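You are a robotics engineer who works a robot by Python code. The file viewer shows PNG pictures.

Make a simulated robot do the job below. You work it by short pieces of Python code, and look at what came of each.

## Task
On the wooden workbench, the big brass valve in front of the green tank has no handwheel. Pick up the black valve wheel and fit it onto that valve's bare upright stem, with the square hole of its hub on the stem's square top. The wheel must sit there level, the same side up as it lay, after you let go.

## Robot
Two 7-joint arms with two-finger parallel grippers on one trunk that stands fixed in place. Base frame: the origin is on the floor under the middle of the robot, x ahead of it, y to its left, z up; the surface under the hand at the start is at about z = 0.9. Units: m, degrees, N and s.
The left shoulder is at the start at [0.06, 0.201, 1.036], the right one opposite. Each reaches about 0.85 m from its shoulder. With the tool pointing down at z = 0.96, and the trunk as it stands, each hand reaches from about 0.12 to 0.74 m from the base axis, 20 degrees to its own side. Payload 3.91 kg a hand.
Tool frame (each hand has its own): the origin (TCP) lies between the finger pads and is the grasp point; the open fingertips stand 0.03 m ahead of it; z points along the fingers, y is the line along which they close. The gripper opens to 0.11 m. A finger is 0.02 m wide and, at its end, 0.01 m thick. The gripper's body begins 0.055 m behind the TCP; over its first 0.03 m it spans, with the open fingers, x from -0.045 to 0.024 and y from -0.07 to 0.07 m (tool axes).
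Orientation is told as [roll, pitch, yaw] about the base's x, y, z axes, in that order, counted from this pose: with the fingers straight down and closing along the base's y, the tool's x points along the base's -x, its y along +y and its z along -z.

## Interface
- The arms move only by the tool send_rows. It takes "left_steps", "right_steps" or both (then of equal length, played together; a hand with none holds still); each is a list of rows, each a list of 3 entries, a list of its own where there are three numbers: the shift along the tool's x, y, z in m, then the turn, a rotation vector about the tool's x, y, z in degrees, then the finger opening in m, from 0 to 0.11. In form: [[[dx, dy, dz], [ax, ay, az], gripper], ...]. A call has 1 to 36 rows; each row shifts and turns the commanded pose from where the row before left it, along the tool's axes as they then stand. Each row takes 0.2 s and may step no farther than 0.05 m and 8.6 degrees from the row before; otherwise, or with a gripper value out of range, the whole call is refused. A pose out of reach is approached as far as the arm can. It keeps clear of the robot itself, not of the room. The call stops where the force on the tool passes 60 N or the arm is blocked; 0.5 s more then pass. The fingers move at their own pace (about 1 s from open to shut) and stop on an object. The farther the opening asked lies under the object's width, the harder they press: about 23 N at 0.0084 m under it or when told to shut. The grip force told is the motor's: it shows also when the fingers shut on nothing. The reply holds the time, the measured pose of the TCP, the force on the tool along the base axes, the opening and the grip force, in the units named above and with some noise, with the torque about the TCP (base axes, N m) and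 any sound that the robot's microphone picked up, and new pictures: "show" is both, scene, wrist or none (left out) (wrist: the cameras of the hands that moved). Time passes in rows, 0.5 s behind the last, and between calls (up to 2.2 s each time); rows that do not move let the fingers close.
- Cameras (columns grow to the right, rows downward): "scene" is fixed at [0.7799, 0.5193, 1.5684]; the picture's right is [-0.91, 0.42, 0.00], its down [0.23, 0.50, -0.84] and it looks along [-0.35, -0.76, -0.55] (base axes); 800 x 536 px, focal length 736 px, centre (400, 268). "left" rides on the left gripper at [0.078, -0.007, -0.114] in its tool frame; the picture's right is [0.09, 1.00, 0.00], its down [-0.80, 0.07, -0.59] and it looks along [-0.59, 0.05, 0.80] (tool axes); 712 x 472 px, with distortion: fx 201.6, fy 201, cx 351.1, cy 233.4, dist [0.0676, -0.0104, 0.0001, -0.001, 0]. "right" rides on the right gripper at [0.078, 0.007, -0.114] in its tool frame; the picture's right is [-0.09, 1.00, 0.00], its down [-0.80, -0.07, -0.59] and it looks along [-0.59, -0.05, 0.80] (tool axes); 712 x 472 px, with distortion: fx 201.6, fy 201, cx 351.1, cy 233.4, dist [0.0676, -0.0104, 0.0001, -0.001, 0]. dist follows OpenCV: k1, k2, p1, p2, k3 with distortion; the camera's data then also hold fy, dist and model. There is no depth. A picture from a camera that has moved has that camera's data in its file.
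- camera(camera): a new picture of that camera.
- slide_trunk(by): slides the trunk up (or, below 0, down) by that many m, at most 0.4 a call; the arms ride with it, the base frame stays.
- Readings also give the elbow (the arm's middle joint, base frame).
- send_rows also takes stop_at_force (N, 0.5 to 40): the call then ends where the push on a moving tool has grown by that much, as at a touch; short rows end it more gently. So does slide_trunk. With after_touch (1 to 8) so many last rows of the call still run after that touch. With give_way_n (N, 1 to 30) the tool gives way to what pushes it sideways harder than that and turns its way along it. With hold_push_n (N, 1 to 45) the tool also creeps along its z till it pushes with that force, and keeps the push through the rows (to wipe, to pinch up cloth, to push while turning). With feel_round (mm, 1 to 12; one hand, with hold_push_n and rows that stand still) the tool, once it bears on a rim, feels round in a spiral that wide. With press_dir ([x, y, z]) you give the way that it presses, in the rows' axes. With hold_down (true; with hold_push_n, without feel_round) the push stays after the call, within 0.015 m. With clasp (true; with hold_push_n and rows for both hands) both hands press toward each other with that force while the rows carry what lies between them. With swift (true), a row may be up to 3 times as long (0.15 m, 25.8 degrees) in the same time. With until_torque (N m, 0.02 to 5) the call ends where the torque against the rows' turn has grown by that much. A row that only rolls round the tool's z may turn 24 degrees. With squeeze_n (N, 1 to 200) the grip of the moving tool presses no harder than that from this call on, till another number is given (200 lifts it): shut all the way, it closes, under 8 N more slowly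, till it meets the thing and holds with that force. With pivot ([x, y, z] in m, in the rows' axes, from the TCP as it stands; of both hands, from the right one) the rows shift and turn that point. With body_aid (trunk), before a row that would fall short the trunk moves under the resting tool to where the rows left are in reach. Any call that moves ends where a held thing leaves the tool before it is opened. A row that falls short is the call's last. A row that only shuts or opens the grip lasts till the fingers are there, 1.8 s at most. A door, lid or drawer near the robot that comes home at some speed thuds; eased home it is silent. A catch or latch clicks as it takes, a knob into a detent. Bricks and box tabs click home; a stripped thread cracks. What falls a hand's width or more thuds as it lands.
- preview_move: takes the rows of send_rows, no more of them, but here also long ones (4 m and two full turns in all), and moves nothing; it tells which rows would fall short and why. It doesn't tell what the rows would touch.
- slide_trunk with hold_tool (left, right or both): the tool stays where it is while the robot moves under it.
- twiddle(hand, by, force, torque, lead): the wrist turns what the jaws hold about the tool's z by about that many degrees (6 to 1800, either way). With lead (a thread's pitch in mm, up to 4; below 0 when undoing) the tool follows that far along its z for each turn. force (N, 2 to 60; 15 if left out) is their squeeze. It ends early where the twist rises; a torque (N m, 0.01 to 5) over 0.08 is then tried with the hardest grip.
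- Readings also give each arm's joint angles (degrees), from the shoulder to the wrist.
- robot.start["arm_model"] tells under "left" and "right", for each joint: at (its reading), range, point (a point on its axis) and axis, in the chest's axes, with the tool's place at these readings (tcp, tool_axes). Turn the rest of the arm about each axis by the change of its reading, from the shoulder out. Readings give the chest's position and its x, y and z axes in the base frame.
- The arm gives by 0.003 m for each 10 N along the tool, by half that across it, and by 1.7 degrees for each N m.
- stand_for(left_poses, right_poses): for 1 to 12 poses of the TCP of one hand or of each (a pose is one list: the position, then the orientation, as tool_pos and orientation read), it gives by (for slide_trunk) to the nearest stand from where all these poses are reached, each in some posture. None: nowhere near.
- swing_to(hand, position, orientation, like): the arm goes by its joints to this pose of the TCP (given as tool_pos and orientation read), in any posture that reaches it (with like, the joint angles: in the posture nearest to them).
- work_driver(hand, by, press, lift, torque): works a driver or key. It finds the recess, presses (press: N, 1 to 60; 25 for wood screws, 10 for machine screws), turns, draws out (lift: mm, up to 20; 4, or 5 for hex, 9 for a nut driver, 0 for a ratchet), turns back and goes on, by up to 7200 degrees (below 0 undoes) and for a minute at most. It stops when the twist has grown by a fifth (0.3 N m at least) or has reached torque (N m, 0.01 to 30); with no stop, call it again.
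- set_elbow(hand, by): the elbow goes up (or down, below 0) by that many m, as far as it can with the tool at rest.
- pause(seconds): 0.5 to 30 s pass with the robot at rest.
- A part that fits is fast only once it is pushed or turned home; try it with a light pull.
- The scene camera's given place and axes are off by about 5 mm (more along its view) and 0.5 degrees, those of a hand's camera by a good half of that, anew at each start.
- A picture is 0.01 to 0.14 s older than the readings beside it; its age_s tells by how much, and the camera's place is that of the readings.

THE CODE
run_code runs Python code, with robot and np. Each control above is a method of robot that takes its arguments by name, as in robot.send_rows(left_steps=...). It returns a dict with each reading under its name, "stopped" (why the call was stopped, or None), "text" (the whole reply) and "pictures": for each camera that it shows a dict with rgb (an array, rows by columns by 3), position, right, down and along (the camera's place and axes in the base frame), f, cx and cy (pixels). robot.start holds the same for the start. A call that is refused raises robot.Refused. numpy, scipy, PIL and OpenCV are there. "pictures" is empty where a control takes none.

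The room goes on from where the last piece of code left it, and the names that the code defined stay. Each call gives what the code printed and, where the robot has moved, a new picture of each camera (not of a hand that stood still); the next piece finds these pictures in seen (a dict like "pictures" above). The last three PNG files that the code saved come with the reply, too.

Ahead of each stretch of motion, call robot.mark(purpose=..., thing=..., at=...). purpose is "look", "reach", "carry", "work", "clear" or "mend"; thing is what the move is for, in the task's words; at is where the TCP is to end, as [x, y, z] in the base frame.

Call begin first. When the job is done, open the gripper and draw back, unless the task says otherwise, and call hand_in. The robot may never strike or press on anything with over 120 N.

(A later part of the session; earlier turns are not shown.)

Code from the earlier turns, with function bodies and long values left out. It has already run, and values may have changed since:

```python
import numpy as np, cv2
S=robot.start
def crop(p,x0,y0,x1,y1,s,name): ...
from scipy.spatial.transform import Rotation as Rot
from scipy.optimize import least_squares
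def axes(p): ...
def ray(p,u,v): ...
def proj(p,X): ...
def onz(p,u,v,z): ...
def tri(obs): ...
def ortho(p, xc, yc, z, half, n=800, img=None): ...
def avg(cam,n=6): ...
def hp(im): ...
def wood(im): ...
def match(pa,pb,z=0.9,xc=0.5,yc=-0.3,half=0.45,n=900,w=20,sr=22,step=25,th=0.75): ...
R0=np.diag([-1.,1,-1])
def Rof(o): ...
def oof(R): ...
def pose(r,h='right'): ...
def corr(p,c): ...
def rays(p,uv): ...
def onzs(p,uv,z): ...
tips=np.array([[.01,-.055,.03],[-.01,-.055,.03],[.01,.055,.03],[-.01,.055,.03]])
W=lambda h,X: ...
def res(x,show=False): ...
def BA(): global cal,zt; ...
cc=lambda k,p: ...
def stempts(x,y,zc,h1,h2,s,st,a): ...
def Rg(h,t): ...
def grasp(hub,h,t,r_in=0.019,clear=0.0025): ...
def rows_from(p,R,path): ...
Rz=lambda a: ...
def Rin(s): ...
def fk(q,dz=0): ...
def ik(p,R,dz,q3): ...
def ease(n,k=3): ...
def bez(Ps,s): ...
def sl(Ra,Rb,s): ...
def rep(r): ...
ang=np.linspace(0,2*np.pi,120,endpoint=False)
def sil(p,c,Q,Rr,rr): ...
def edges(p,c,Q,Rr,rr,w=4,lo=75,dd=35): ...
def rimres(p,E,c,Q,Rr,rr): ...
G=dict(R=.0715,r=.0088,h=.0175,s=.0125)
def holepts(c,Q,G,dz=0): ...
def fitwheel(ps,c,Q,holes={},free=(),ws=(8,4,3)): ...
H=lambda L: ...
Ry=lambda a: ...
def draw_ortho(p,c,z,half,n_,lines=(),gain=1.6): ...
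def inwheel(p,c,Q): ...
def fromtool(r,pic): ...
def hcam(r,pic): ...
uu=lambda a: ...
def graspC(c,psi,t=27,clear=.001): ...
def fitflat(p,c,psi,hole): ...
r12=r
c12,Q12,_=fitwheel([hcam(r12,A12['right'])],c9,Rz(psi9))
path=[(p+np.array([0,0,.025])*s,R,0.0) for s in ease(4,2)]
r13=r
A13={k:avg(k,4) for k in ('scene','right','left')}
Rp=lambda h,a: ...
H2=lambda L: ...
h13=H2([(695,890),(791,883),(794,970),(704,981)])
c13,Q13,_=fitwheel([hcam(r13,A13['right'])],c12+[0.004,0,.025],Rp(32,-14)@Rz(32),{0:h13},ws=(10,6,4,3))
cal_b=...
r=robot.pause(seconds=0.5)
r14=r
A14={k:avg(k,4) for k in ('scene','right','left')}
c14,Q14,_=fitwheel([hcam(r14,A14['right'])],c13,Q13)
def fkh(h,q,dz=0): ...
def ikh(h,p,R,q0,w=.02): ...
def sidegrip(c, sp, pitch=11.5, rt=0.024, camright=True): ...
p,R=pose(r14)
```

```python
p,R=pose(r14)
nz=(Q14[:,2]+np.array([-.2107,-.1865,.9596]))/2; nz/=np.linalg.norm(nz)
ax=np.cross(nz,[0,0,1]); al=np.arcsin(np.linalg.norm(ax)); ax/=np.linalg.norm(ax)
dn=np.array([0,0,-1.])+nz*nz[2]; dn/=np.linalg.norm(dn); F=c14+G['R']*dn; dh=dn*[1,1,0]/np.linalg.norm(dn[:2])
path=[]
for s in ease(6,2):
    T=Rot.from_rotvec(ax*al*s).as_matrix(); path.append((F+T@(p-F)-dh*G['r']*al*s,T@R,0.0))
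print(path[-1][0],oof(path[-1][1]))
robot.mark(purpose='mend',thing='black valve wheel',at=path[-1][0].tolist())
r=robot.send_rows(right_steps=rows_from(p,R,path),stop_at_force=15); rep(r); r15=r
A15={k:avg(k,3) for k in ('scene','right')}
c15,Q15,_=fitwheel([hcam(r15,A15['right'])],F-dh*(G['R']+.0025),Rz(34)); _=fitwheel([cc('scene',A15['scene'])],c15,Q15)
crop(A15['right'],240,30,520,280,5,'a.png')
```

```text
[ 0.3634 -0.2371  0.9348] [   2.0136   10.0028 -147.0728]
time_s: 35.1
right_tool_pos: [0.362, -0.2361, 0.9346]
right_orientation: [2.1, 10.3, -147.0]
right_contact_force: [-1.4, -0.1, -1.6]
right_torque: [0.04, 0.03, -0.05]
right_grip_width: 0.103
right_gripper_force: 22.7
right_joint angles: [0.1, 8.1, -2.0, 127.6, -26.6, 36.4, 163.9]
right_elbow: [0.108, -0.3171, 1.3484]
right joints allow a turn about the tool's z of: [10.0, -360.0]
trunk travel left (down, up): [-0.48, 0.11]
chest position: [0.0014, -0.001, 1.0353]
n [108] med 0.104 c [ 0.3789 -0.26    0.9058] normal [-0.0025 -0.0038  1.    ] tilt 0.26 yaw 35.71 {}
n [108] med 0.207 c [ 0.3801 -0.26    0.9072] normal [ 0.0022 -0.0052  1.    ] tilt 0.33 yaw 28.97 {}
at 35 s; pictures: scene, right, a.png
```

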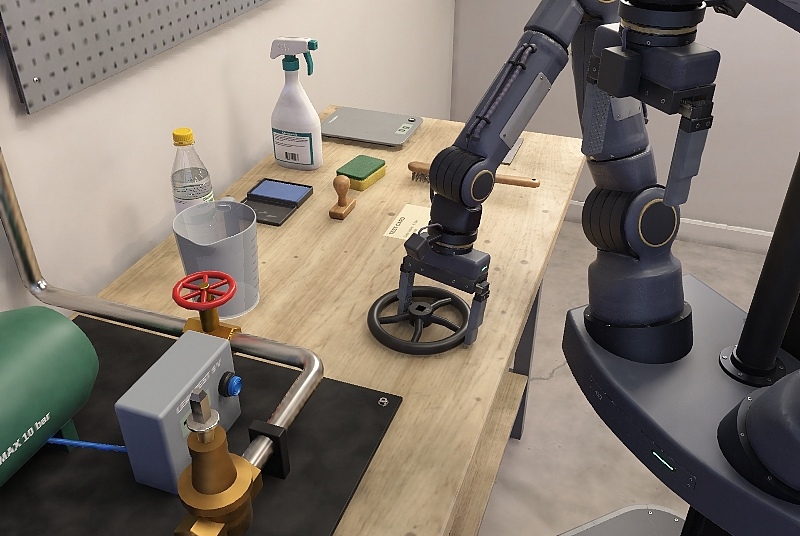

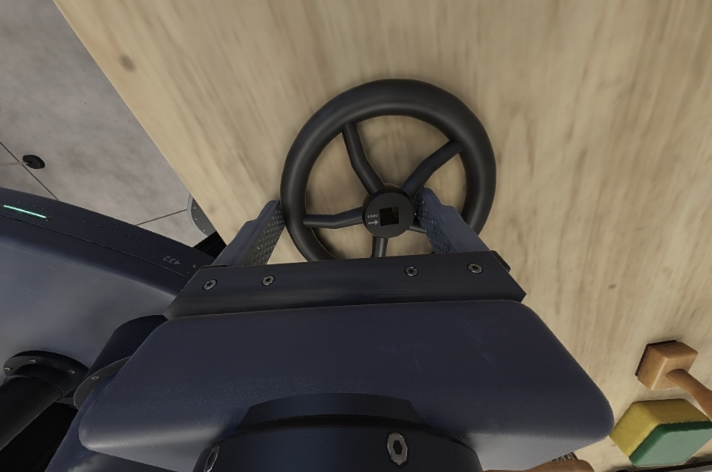

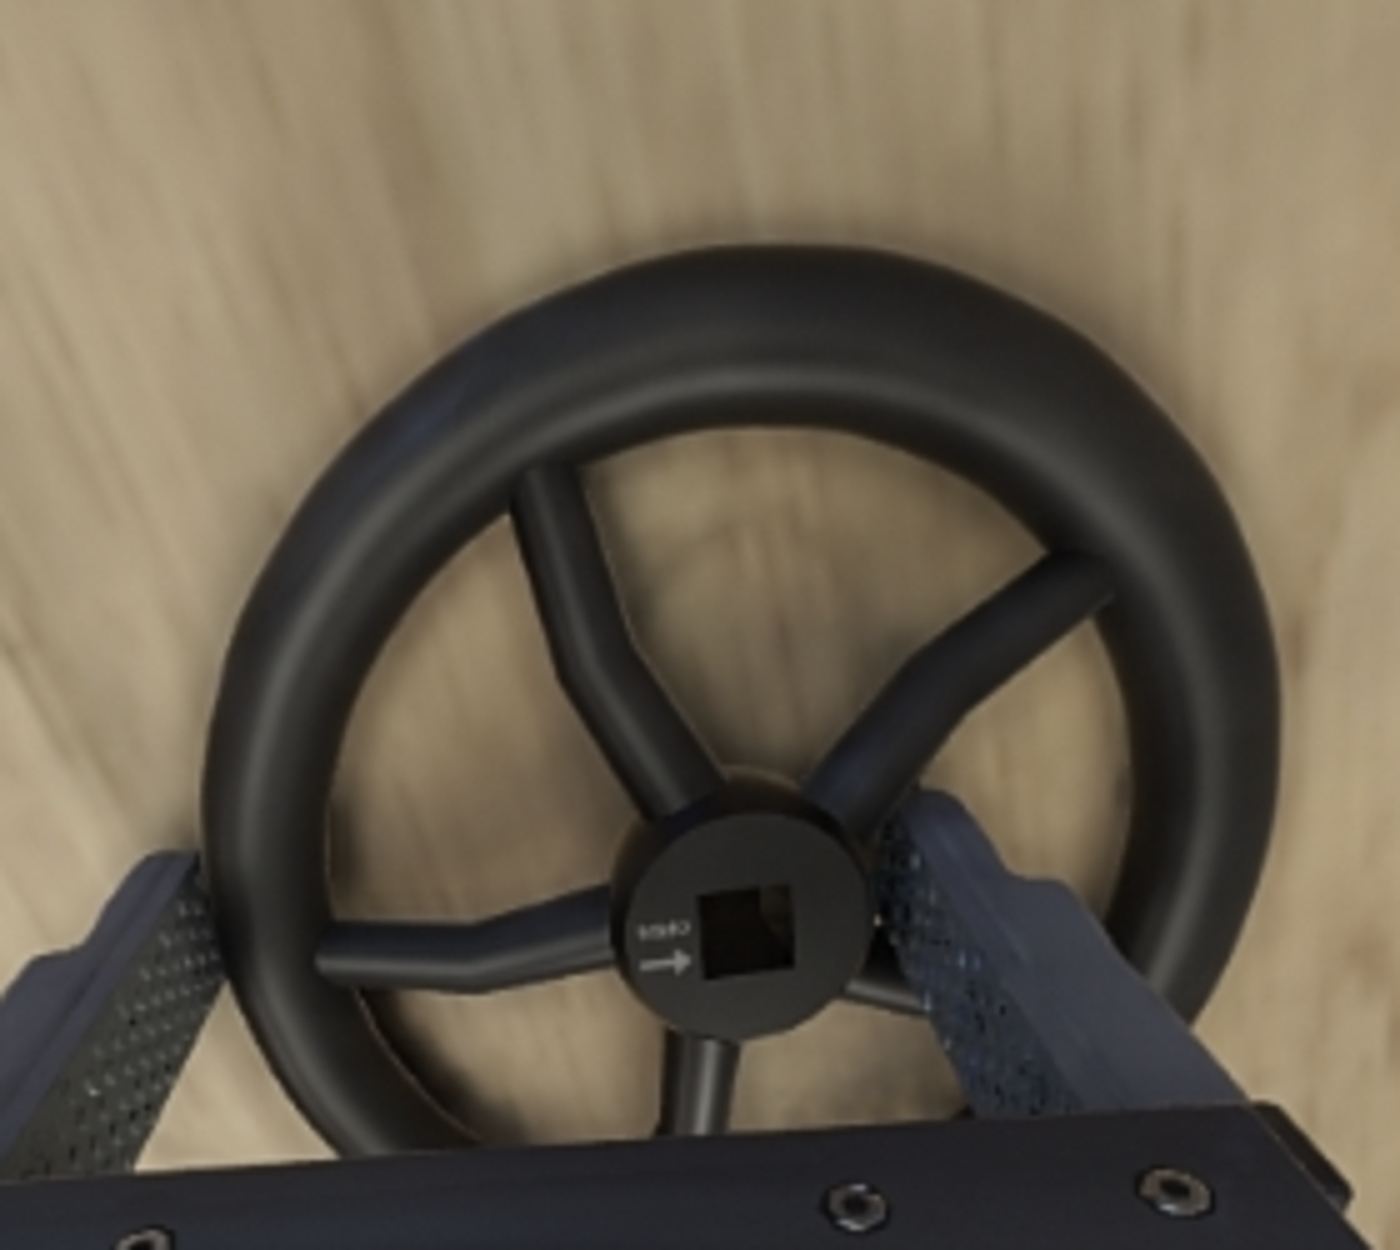

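```python
h15=H2([(696,890),(792,883),(795,969),(705,981)])
c15,psi15=fitflat(hcam(r15,A15['right']),c15,35,h15)
hV=psi15+3; RV=Rg(hV,0); pV=np.array([*c15[:2],0.8986+.0012+.03])+uu(hV+90)*.0287+uu(hV)*.0003
p,R=pose(r15); Pv3=np.array([0,0,.02]); a0=p+R@Pv3; a1=pV+RV@Pv3
path=[(p,R,.11)]
for s in ease(5,2):
    Q=sl(R,RV,s); path.append((a0+(a1-a0)*s-Q@Pv3,Q,.11))
pv=robot.preview_move(right_steps=rows_from(p,R,path)); print(pv['text'],a0,a1)
if pv['text']=='every row is in reach':
    robot.mark(purpose='mend',thing='black valve wheel',at=pV.tolist())
    r=robot.send_rows(right_steps=rows_from(p,R,path),stop_at_force=8); rep(r); print(pV)
    if r['right_tool_pos'][2]<pV[2]+.002:
        r=robot.send_rows(right_steps=[[[0,0,0],[0,0,0],0.0]]); rep(r)
    r16=r
    A16={k:avg(k,3) for k in ('scene','right')}
    c16,Q16,_=fitwheel([hcam(r16,A16['right'])],c15,Rz(psi15)); _=fitwheel([cc('scene',A16['scene'])],c15,Q15)
    crop(A16['right'],240,30,520,280,5,'a.png'); crop(A16['scene'],355,255,495,365,8,'b.png')
```

```text
[ 0.3789 -0.2599  0.9057] 36.16066402393896 0.11555531530226329 [ 0.5867  2.1572 -0.3505  0.8794 -0.1912  0.2581  0.2404  0.3278]
every row is in reach [ 0.3654 -0.2348  0.9149] [ 0.361  -0.2375  0.9098]
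time_s: 35.9
right_tool_pos: [0.3622, -0.236, 0.9353]
right_orientation: [2.1, 10.3, -147.0]
right_contact_force: [0.5, -0.5, 0.3]
right_torque: [0.02, -0.03, 0.01]
right_grip_width: 0.11
right_gripper_force: 0.0
right_joint angles: [0.2, 8.2, -2.0, 127.3, -26.3, 36.6, 163.5]
right_elbow: [0.108, -0.3171, 1.3484]
right joints allow a turn about the tool's z of: [10.0, -360.0]
trunk travel left (down, up): [-0.48, 0.11]
chest position: [0.0011, -0.0008, 1.0353]
stopped in row 1 (right hand): the force on the tool changed by as much as was asked; the commanded pose now lies on the row's line, as far along as the tool got
[ 0.361  -0.2375  0.9298]
n [109] med 0.104 c [ 0.3784 -0.2599  0.9059] normal [-0.0054 -0.0061  1.    ] tilt 0.47 yaw 35.38 {}
n [116] med 0.196 c [ 0.3798 -0.2604  0.9067] normal [-0.0006 -0.0028  1.    ] tilt 0.17 yaw 48.28 {}
at 36 s; pictures: scene, right, a.png, b.png
```

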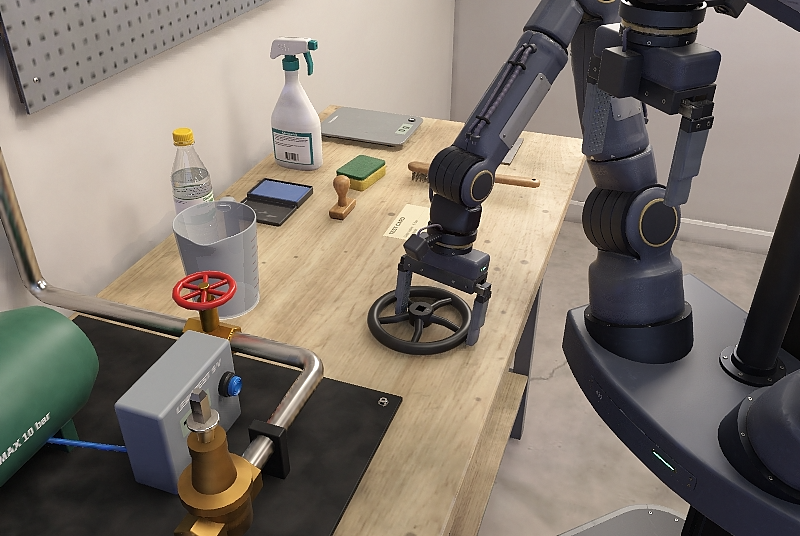

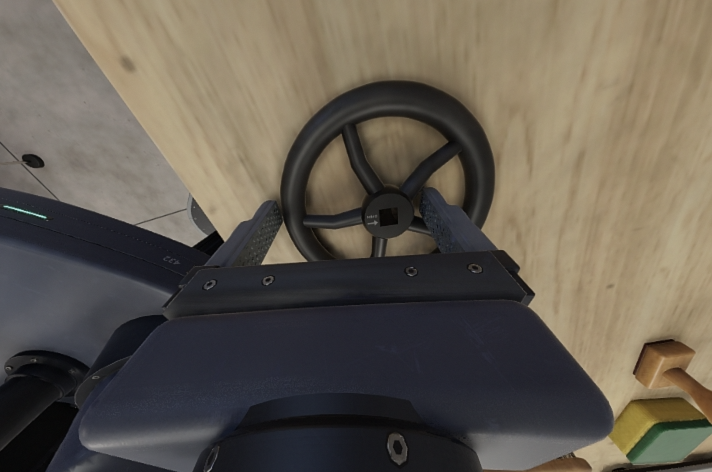

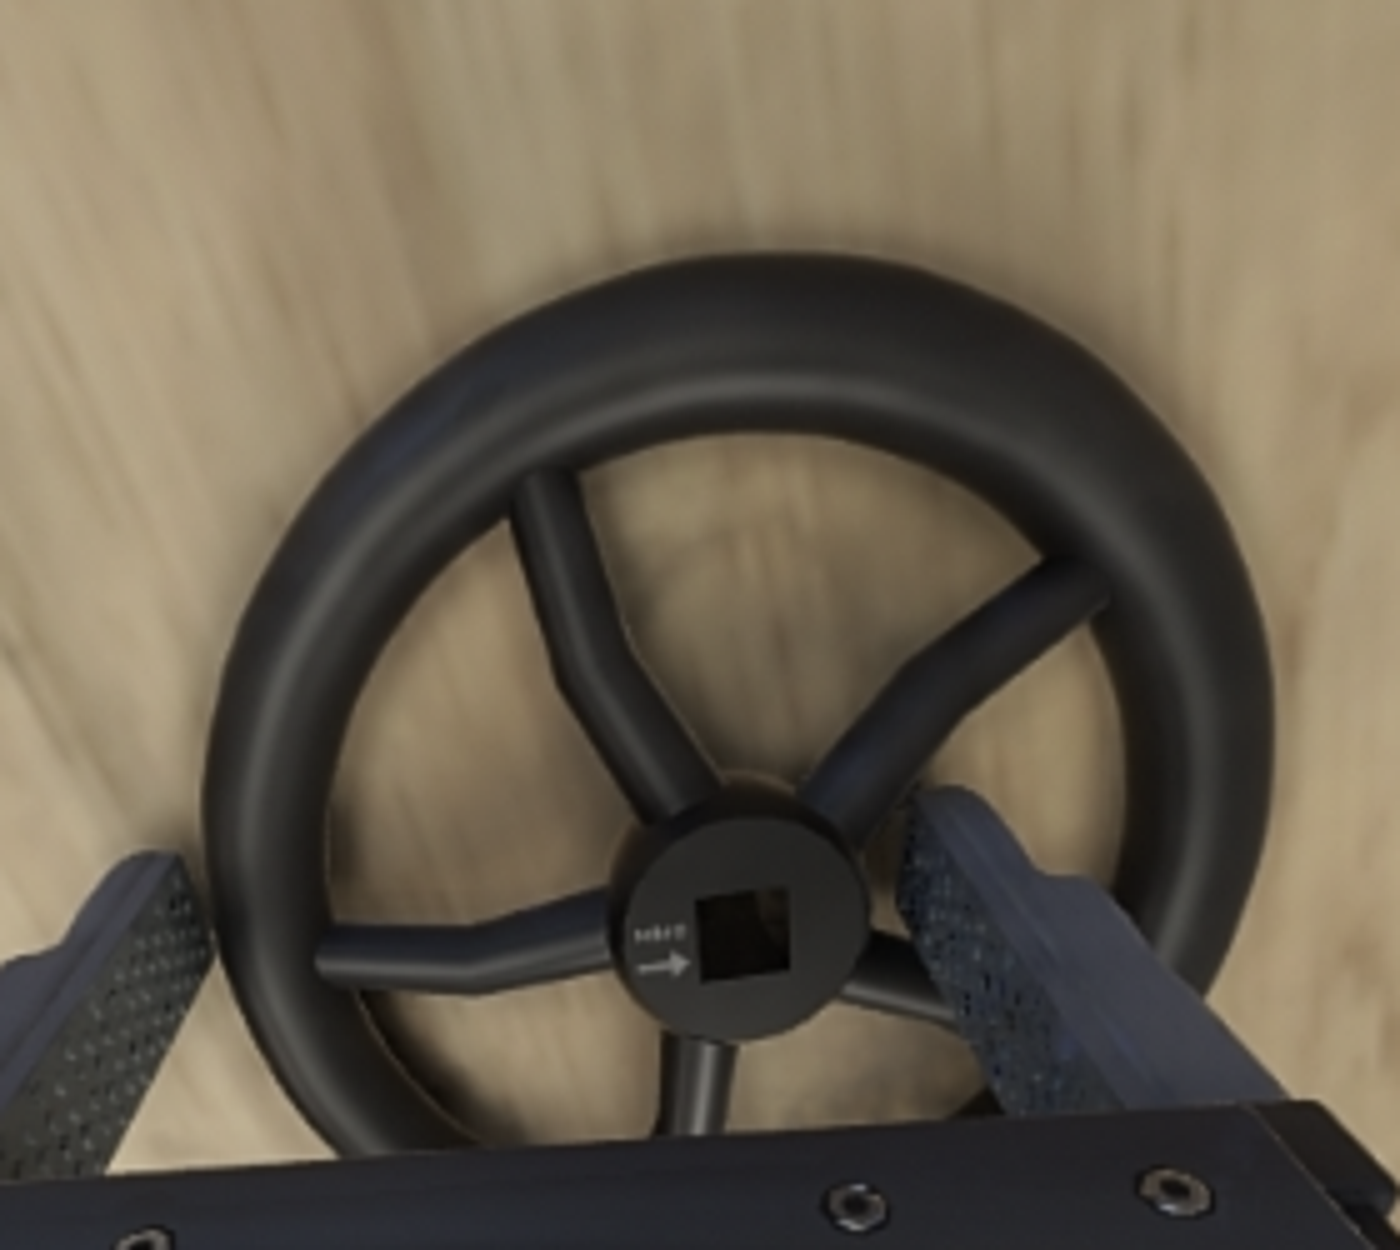

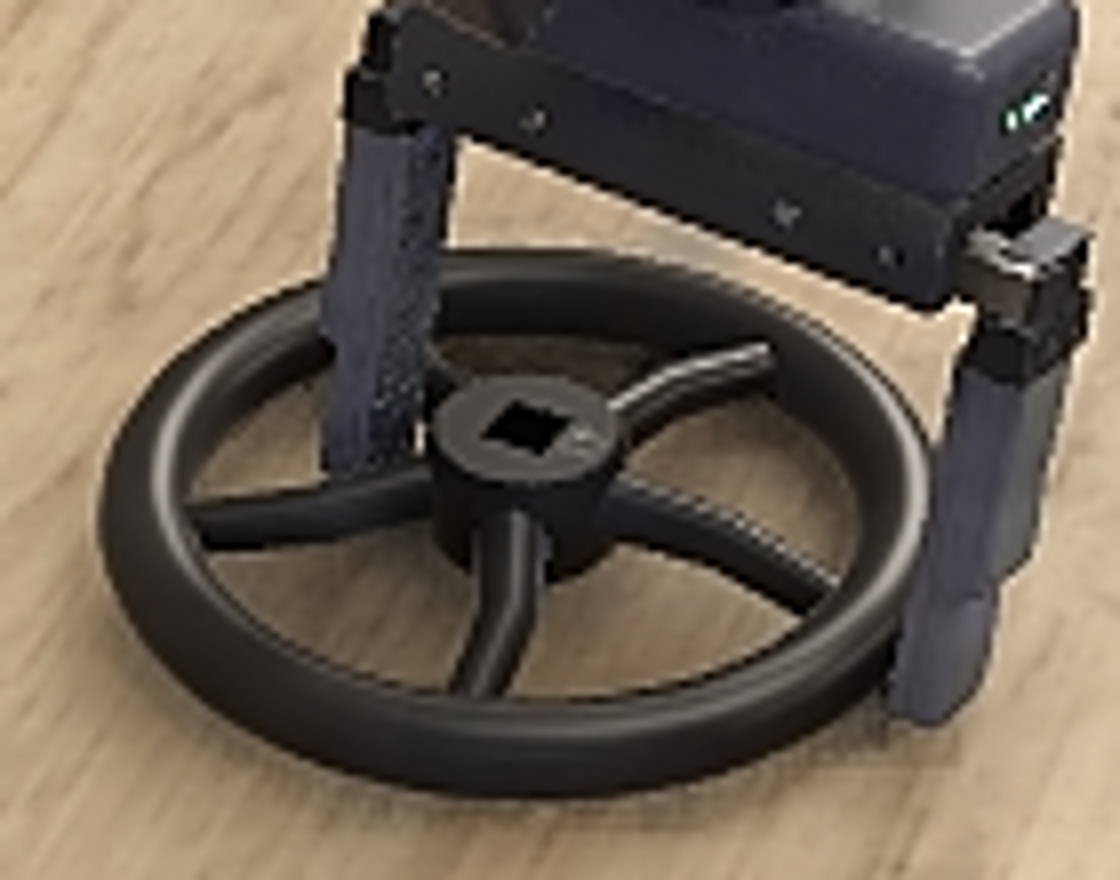

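```python
p,R=pose(r16); a0=p+R@Pv3
path=[]
for s in ease(5,2):
    Q=sl(R,RV,s); path.append((a0+(a1-a0)*s-Q@Pv3,Q,.11))
r=robot.send_rows(right_steps=rows_from(p,R,path),stop_at_force=8); rep(r); print(pV)
if r['right_tool_pos'][2]<pV[2]+.002:
    r=robot.send_rows(right_steps=[[[0,0,0],[0,0,0],0.0]]); rep(r)
r16=r
A16={k:avg(k,3) for k in ('scene','right')}
c16,Q16,_=fitwheel([hcam(r16,A16['right'])],c15,Rz(psi15)); _=fitwheel([cc('scene',A16['scene'])],c15,Q15)
crop(A16['right'],240,30,520,280,5,'a.png'); crop(A16['scene'],355,255,495,365,8,'b.png')
```

```text
time_s: 37.2
right_tool_pos: [0.3611, -0.2357, 0.9288]
right_orientation: [0.1, -0.1, -141.3]
right_contact_force: [2.0, 0.9, 4.0]
right_torque: [0.17, 0.13, -0.13]
right_grip_width: 0.11
right_gripper_force: 0.1
right_joint angles: [-1.4, 13.8, -1.2, 121.6, -27.2, 47.9, 160.5]
right_elbow: [0.1403, -0.3122, 1.3453]
right joints allow a turn about the tool's z of: [10.0, -360.0]
trunk travel left (down, up): [-0.48, 0.11]
chest position: [0.0012, -0.0006, 1.0353]
[ 0.361  -0.2375  0.9298]
time_s: 38.6
right_tool_pos: [0.3609, -0.237, 0.9301]
right_orientation: [0.0, -0.2, -141.3]
right_contact_force: [-1.8, -2.1, 3.1]
right_mean force: [-0.4, -0.88, 3.08]
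right_torque: [-0.05, -0.05, -0.01]
right_grip_width: 0.1025
right_gripper_force: 22.4
right_joint angles: [-1.5, 13.8, -1.3, 121.6, -27.3, 48.1, 160.4]
right_elbow: [0.1403, -0.3122, 1.3453]
right joints allow a turn about the tool's z of: [10.0, -360.0]
trunk travel left (down, up): [-0.48, 0.11]
chest position: [0.0009, -0.0009, 1.0353]
n [99] med 0.101 c [ 0.3789 -0.2589  0.9061] normal [-0.0037 -0.0039  1.    ] tilt 0.31 yaw 34.31 {}
n [112] med 0.249 c [ 0.3742 -0.2736  0.8942] normal [-0.017   0.0123  0.9998] tilt 1.2 yaw 35.48 {}
at 39 s; pictures: scene, right, a.png, b.png
```

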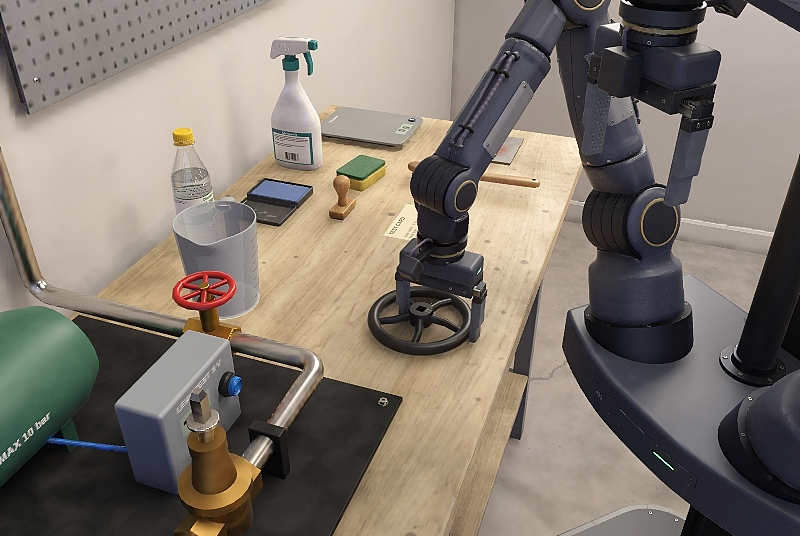

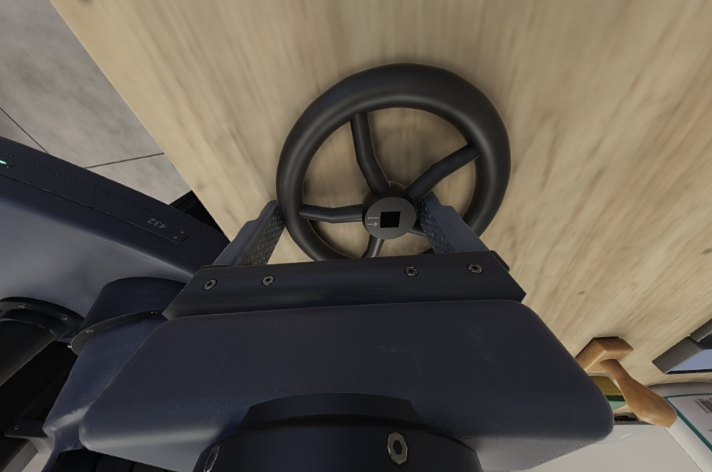

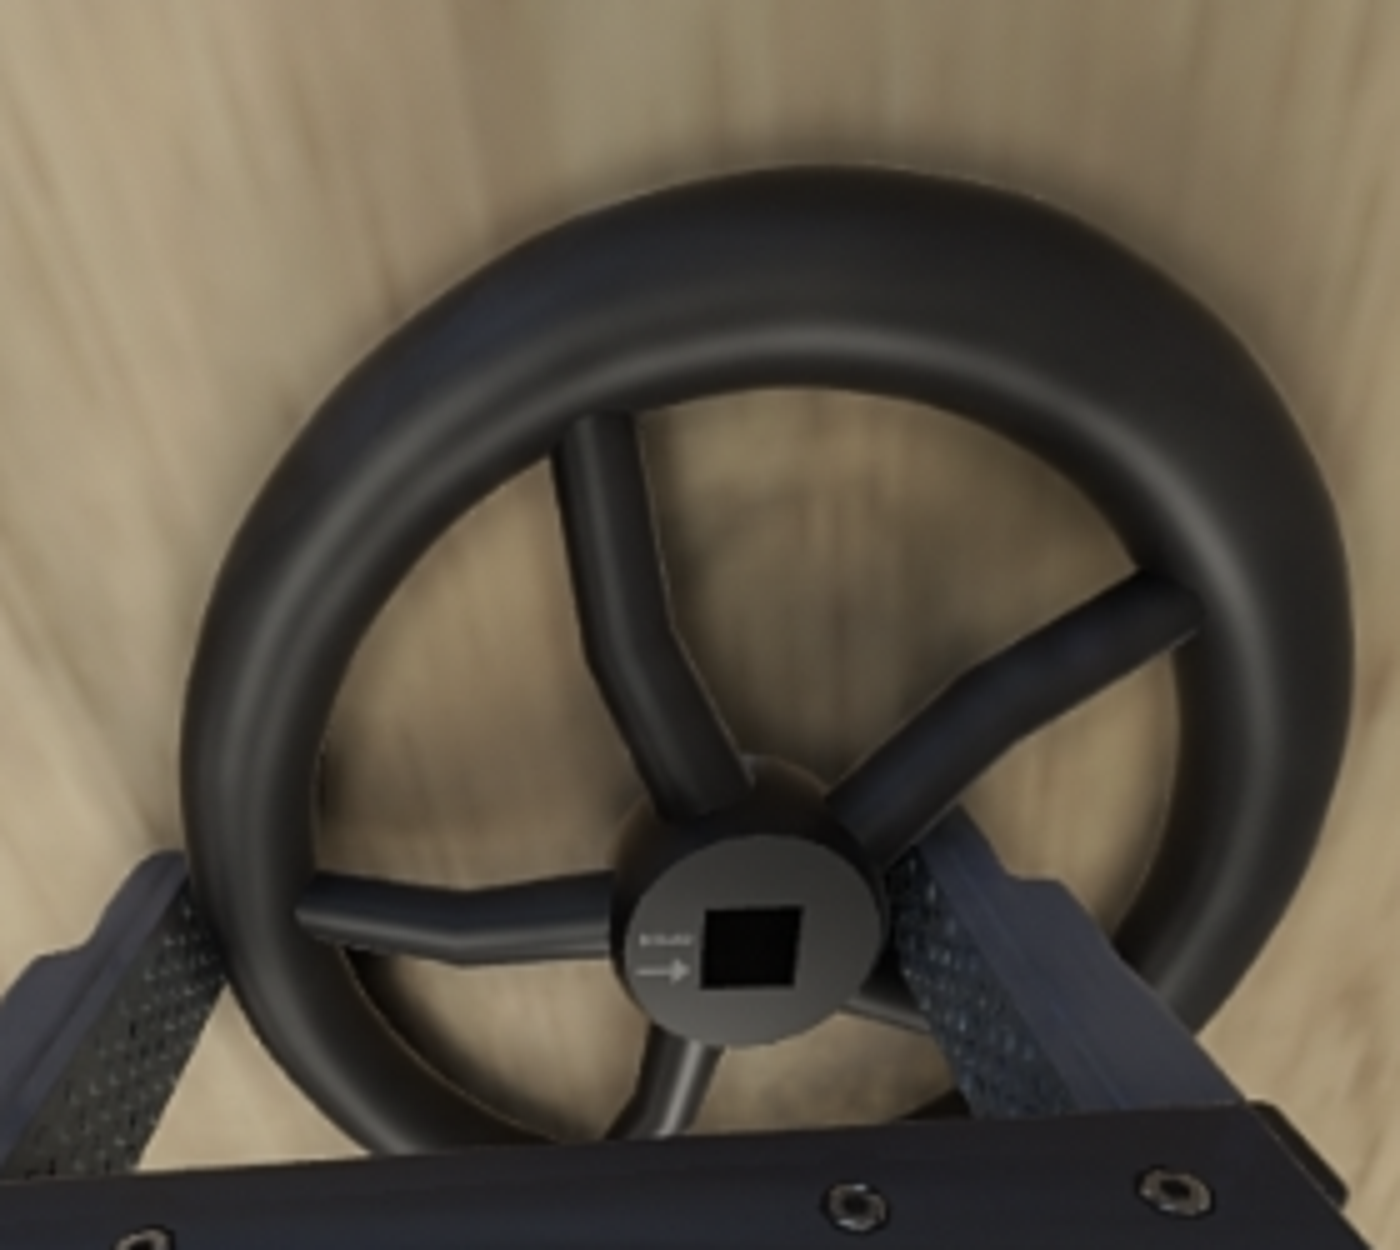

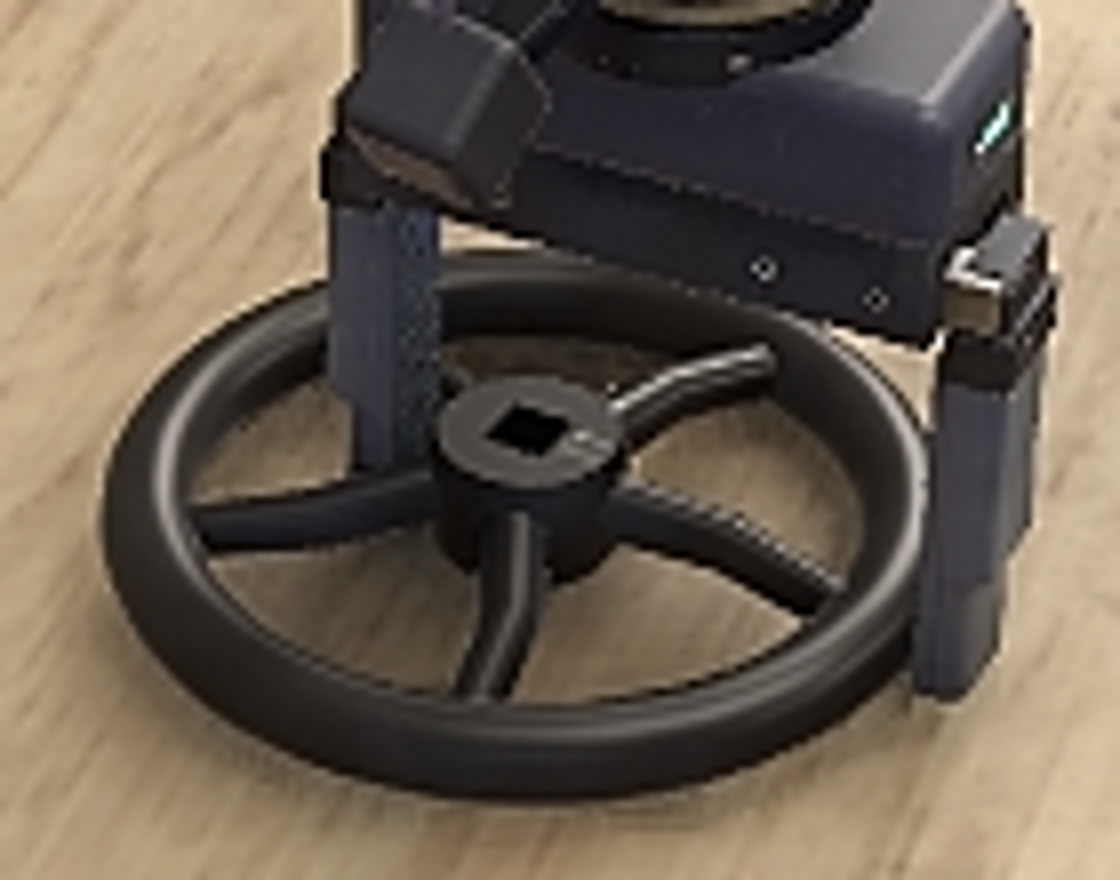

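```python
p,R=pose(r16)
robot.mark(purpose='carry',thing='black valve wheel',at=[0.50,-0.14,1.13])
path=[(p+np.array([0,0,.03])*s,R,0.0) for s in ease(5,3)]
r=robot.send_rows(right_steps=rows_from(p,R,path)); rep(r); r17=r
A17={k:avg(k,3) for k in ('scene','right')}
h16=H2([(705,909),(803,905),(793,986),(701,988)])
c16,Q16,_=fitwheel([hcam(r16,A16['right'])],c16,Q16,{0:h16})
c17,Q17,_=fitwheel([hcam(r17,A17['right'])],c16+[0,0,.03],Q16)
crop(A17['right'],240,30,520,280,5,'a.png')
```

```text
time_s: 40.1
right_tool_pos: [0.3594, -0.2386, 0.961]
right_orientation: [0.0, -0.3, -141.3]
right_contact_force: [-0.2, -1.0, -11.6]
right_torque: [0.23, 0.21, -0.01]
right_grip_width: 0.1025
right_gripper_force: 22.6
right_joint angles: [-2.6, 10.0, -0.4, 119.5, -25.1, 54.2, 158.9]
right_elbow: [0.1185, -0.3127, 1.3469]
right joints allow a turn about the tool's z of: [10.0, -340.0]
trunk travel left (down, up): [-0.48, 0.11]
chest position: [0.0016, -0.0011, 1.0352]
n [102] med 0.093 c [ 0.3789 -0.2589  0.9061] normal [-0.0024 -0.0027  1.    ] tilt 0.21 yaw 36.15 {}
n [151] med 0.129 c [ 0.3775 -0.2604  0.9368] normal [-0.0042 -0.0026  1.    ] tilt 0.28 yaw 36.92 {}
at 40 s; pictures: scene, right, a.png
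```

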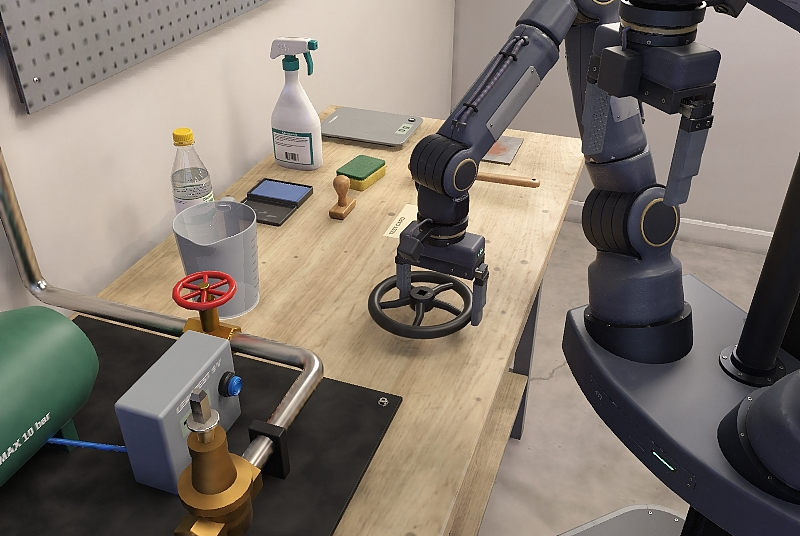

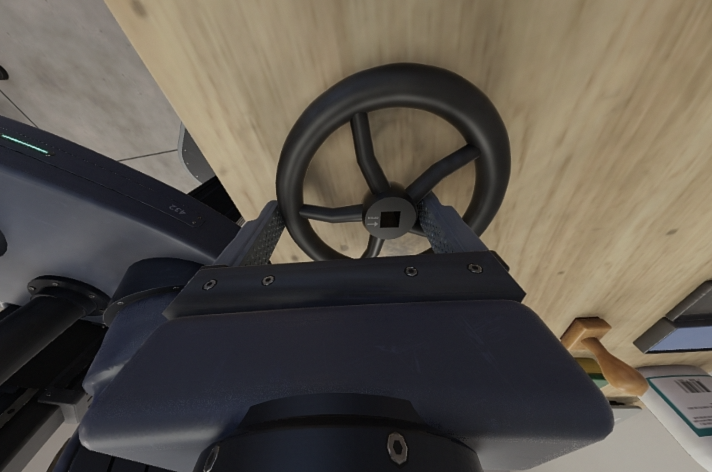

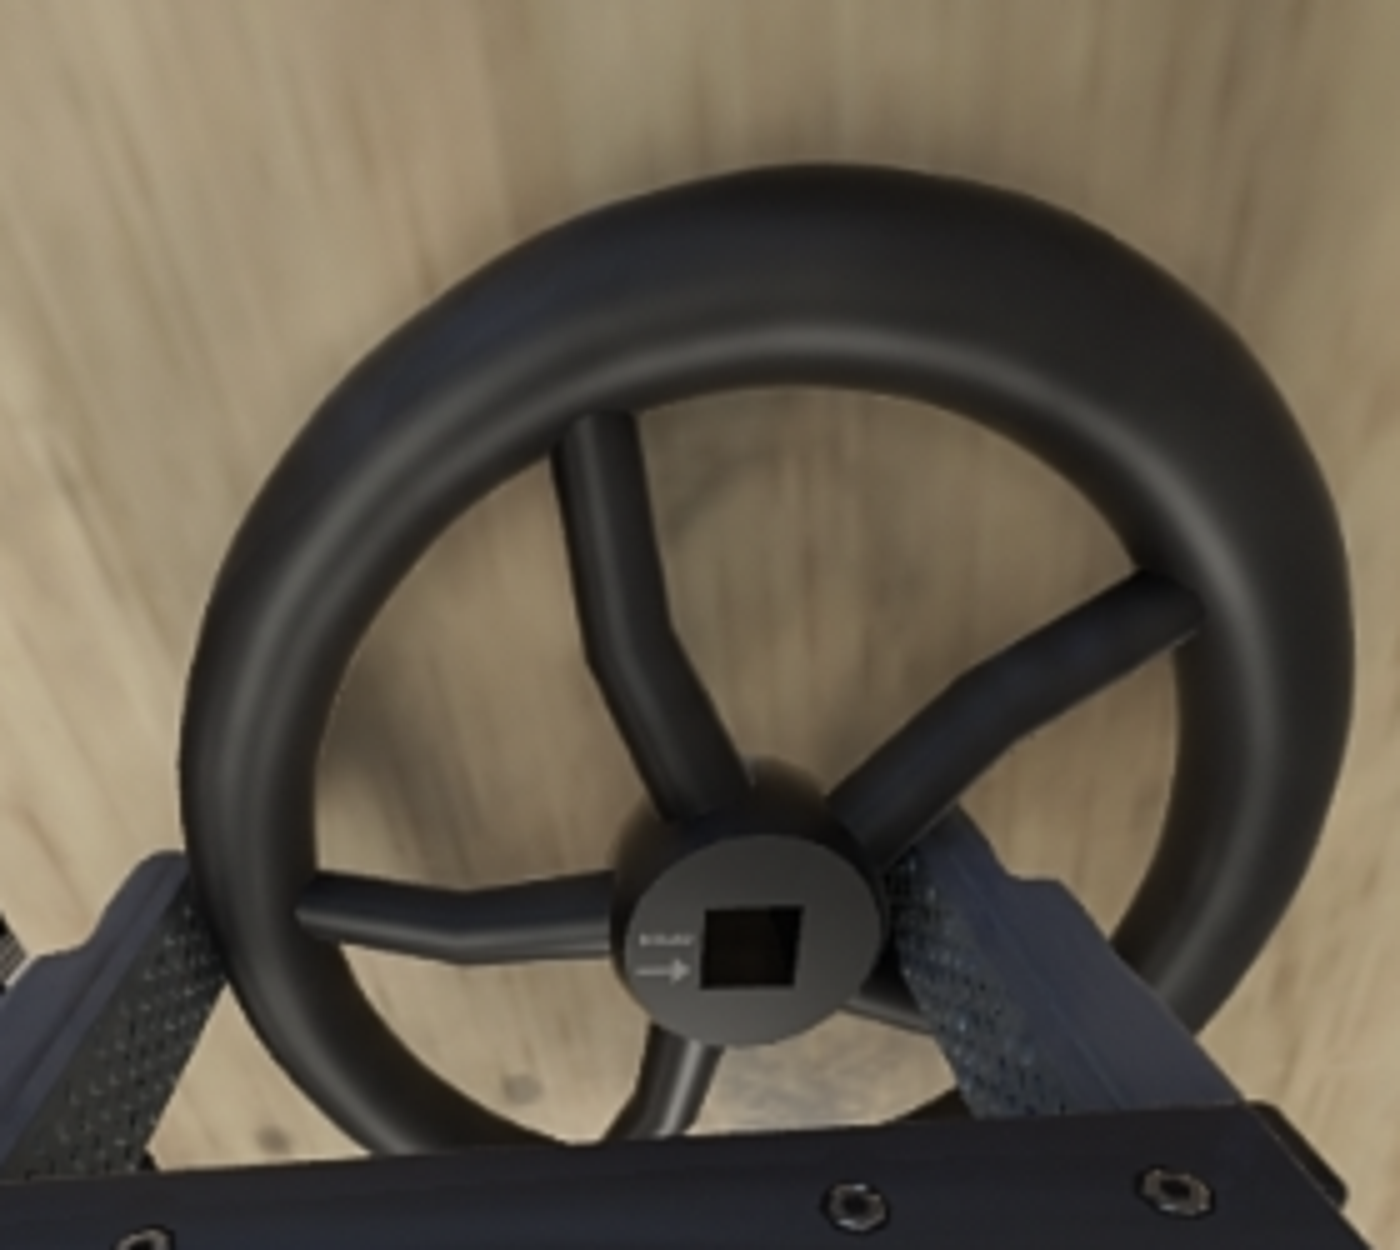

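```python
c17,Q17,_=fitwheel([hcam(r17,A17['right'])],c17,Q17,{0:h16},ws=(3,))
p,R=pose(r17); cT,QT=R.T@(c17-p),R.T@Q17
sp=147; cH=np.array([.54,-.11,1.125])
dpsi=(sp-18.7)-np.degrees(np.arctan2(Q17[1,0],Q17[0,0])); RH=Rg(38.7+dpsi,0)
pl,Rl=pose(r17,'left'); pS,RS=sidegrip(cH,sp,rt=.027); pSp=pS-0.085*RS[:,2]
N=22; es=(1-np.cos(np.pi*np.arange(1,N+1)/N))/2
pr_,pl_=[],[]
for s in es:
    Q=sl(R,RH,s); pr_.append((bez([c17,c17+[.02,.02,.14],cH],s)-Q@cT,Q,0.0))
for s in ease(N,4):
    Q=Rot.from_rotvec(uu(sp+90)*np.radians(101.5)*s).as_matrix()@Rz((sp+90-180)*s)@sl(Rl,R0,s)
    pl_.append((bez([pl,pSp-0.05*RS[:,2]+[0,0,.05],pSp],s),Q,.11-.06*s))
print(abs(pl_[-1][1]-RS).max(),pSp)
rr_,rl_=rows_from(p,R,pr_),rows_from(pl,Rl,pl_)
print([max(np.linalg.norm(x[i]) for x in rw) for rw in (rr_,rl_) for i in (0,1)])
pv=robot.preview_move(right_steps=rr_+[[[0,0,0],[0,0,0],0.0]]*4,left_steps=rl_+[[[0,0,.085/4],[0,0,0],.05]]*4); print(pv['text'])
if pv['text']=='every row is in reach':
    robot.mark(purpose='carry',thing='black valve wheel',at=pr_[-1][0].tolist())
    r=robot.send_rows(right_steps=rr_,left_steps=rl_); print(r['text']); r18=r
    A18={k:avg(k,4) for k in ('scene','right','left')}
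```

```text
n [151] med 0.135 c [ 0.3775 -0.2604  0.9367] normal [-0.003  -0.0011  1.    ] tilt 0.19 yaw 36.53 {}
3.7470027081099033e-16 [ 0.4228 -0.0339  1.1111]
[np.float64(0.020188639566167572), np.float64(6.530498343696684), np.float64(0.01613925034547549), np.float64(6.136331590912192)]
left hand would fall short: row 20, 21, 24 (row 20: joint 5, 7 at its end (1 is at the shoulder); short by 0.007 m and 5.0 degrees; another posture of the arm reaches the last pose; with body_aid the robot looks for a place from which the rows are in reach)
at 40 s; pictures: scene
```

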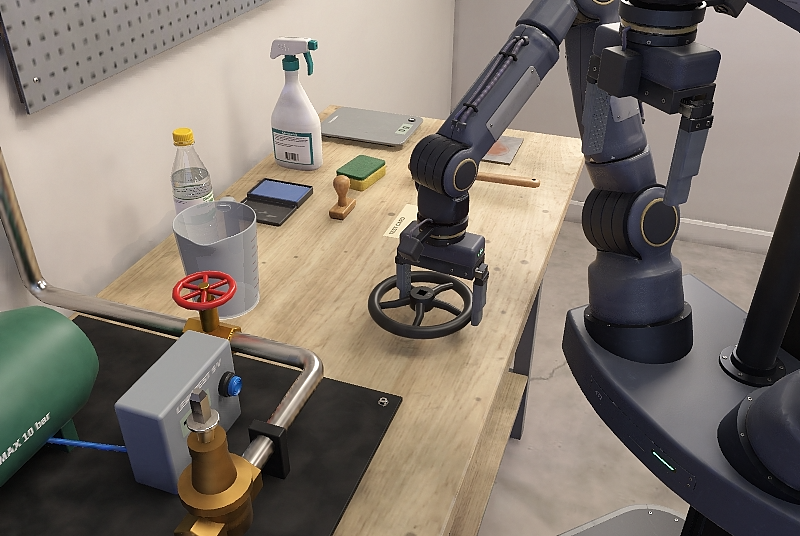

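```python
q0=np.array(r17['left_joint angles']); a,B,_=fkh('left',q0); ep,eR=pl-a,Rl@B.T
def ikx(h,p,R,q0):
    lo,hi=np.array(S['arm_model'][h]['range']).T
    def f(q):
        a,B,_=fkh(h,q); return np.r_[(a-p)*1000,Rot.from_matrix(B.T@R).as_rotvec(degrees=True),(q[2]-q0[2])*.05]
    return least_squares(f,q0,bounds=(lo,hi)).x
cands={}
for q3 in (-25,-10,0,10):
    q1=ikx('left',pSp,RS,[-39,30,q3,135,0,-70,80]); pth=[]
    for s in ease(N,4):
        q=q0+(q1-q0)*s; q[1]-=14*np.sin(np.pi*s); a,B,_=fkh('left',q)
        pth.append((a+ep*(1-s),sl(eR,np.eye(3),s)@B,.11-.06*s))
    pth[-1]=(pSp,RS,.05); rw=rows_from(pl,Rl,pth)
    pv=robot.preview_move(right_steps=rr_+[[[0,0,0],[0,0,0],0.0]]*4,left_steps=rw+[[[0,0,.085/4],[0,0,0],.05]]*4)
    cands[q3]=(pth,rw,pv['text']); print(q3,q1.round(0),pv['text'],[round(max(np.linalg.norm(x[i]) for x in rw),3) for i in (0,1)])
for (a,B,g),(b,Q,_) in list(zip(cands[-10][0],pr_))[::3]: print(a+.03*B[:,2],b+Q@cT)
```

```text
-25 [-56.  32. -25. 138.  -0. -78.  86.] every row is in reach [np.float64(0.024), np.float64(7.92)]
-10 [-43.  30. -10. 138.  -1. -78.  78.] every row is in reach [np.float64(0.024), np.float64(7.883)]
0 [-34.  30.  -0. 138.  -1. -78.  74.] every row is in reach [np.float64(0.024), np.float64(7.828)]
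10 [-25.  30.  10. 138.  -1. -78.  69.] every row is in reach [np.float64(0.024), np.float64(7.747)]
[0.3127 0.0321 1.2578] [ 0.3777 -0.2602  0.9381]
[ 0.3592 -0.0076  1.2398] [ 0.3815 -0.2565  0.9584]
[ 0.4126 -0.0529  1.2345] [ 0.3932 -0.2454  0.9962]
[ 0.4528 -0.0847  1.2317] [ 0.4172 -0.223   1.0399]
[ 0.4772 -0.1004  1.2139] [ 0.4535 -0.1894  1.0785]
[ 0.4823 -0.0968  1.1772] [ 0.4945 -0.1517  1.1056]
[ 0.4648 -0.0709  1.134 ] [ 0.5274 -0.1216  1.1205]
[ 0.4475 -0.0499  1.117 ] [ 0.54  -0.11   1.125]
at 40 s; pictures: scene
```

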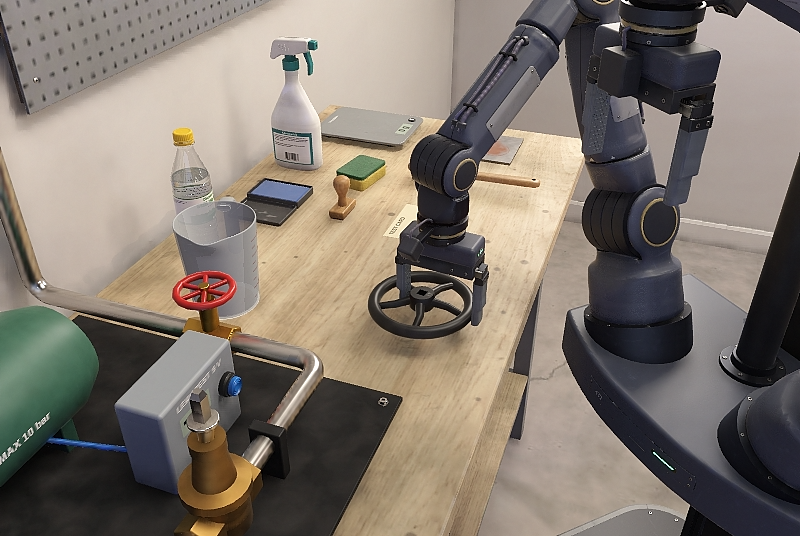

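```python
from scipy.spatial import cKDTree
def box(x0,x1,y0,y1,z0,z1,d=.008):
    g=np.meshgrid(*[np.linspace(a,b,max(2,int((b-a)/d)+1)) for a,b in ((x0,x1),(y0,y1),(z0,z1))]); return np.stack([k.ravel() for k in g],1)
def handpts(g):
    return np.vstack([box(-.01,.01,g/2,g/2+.015,-.055,.03),box(-.01,.01,-g/2-.015,-g/2,-.055,.03),box(-.045,.026,-.07,.07,-.12,-.055),box(-.045,.045,-.045,.045,-.25,-.12),box(.06,.11,-.03,.03,-.16,-.10)])
wheelpts=np.vstack([np.c_[.08*np.cos(ang),.08*np.sin(ang),0*ang+z] for z in (-.009,.009)])
def clear(L,Rr):
    a=L[0]+handpts(L[2])@L[1].T; b=Rr[0]+np.vstack([handpts(.103),cT+wheelpts@QT.T])@Rr[1].T
    return cKDTree(a).query(b)[0].min()
q1=ikx('left',pSp,RS,[-39,30,-10,135,0,-70,80]); pth=[]; NL=24
for s in ease(NL,4):
    q=q0+(q1-q0)*s; q[1]-=18*np.sin(np.pi*s); q[3]+=14*np.sin(np.pi*s); a,B,_=fkh('left',q)
    pth.append((a+ep*(1-s),sl(eR,np.eye(3),s)@B,.11-.06*s))
pth[-1]=(pSp,RS,.05)
pr_=[]
for s in es:
    Q=sl(R,RH,s); pr_.append((bez([c17,c17+[.03,0,.10],cH+[.0,-.09,-.01],cH],s)-Q@cT,Q,0.0))
D=7
PR=[(p,R,0.0)]*D+pr_; PL=pth+[pth[-1]]*(len(PR)-NL)
cl=[round(clear(a,b),3) for a,b in zip(PL,PR)]; print(cl)
for a,b in list(zip(PL,PR))[::4]: print(a[0],b[0]+b[1]@cT)
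rr_,rl_=rows_from(p,R,PR),rows_from(pl,Rl,PL)
print([max(np.linalg.norm(x[i]) for x in rw) for rw in (rr_,rl_) for i in (0,1)])
pv=robot.preview_move(right_steps=rr_+[[[0,0,0],[0,0,0],0.0]]*4,left_steps=rl_+[[[0,0,.085/4],[0,0,0],.05]]*4); print(pv['text'])
if pv['text']=='every row is in reach' and min(cl)>.018:
    robot.mark(purpose='carry',thing='black valve wheel',at=pr_[-1][0].tolist())
    r=robot.send_rows(right_steps=rr_,left_steps=rl_); print(r['text']); r18=r
    A18={k:avg(k,4) for k in ('scene','right','left')}
```

```text
[np.float64(0.153), np.float64(0.144), np.float64(0.133), np.float64(0.119), np.float64(0.108), np.float64(0.098), np.float64(0.09), np.float64(0.083), np.float64(0.079), np.float64(0.073), np.float64(0.055), np.float64(0.038), np.float64(0.024), np.float64(0.018), np.float64(0.016), np.float64(0.015), np.float64(0.014), np.float64(0.025), np.float64(0.04), np.float64(0.05), np.float64(0.047), np.float64(0.046), np.float64(0.045), np.float64(0.043), np.float64(0.04), np.float64(0.038), np.float64(0.037), np.float64(0.035), np.float64(0.035)]
[0.3107 0.0341 1.2862] [ 0.3775 -0.2604  0.9367]
[0.3456 0.0027 1.2308] [ 0.3775 -0.2604  0.9367]
[ 0.3747 -0.0321  1.1804] [ 0.3795 -0.2603  0.9428]
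[ 0.3979 -0.0557  1.1489] [ 0.401  -0.2552  0.9863]
[ 0.4179 -0.061   1.1296] [ 0.4541 -0.2295  1.0497]
[ 0.4261 -0.0454  1.1152] [ 0.5119 -0.1806  1.0999]
[ 0.4228 -0.0339  1.1111] [ 0.5376 -0.1309  1.1214]
[ 0.4228 -0.0339  1.1111] [ 0.54  -0.11   1.125]
[np.float64(0.022688642459358234), np.float64(6.530498343696684), np.float64(0.022119923814696386), np.float64(5.766806611626109)]
every row is in reach
at 40 s; pictures: scene
```

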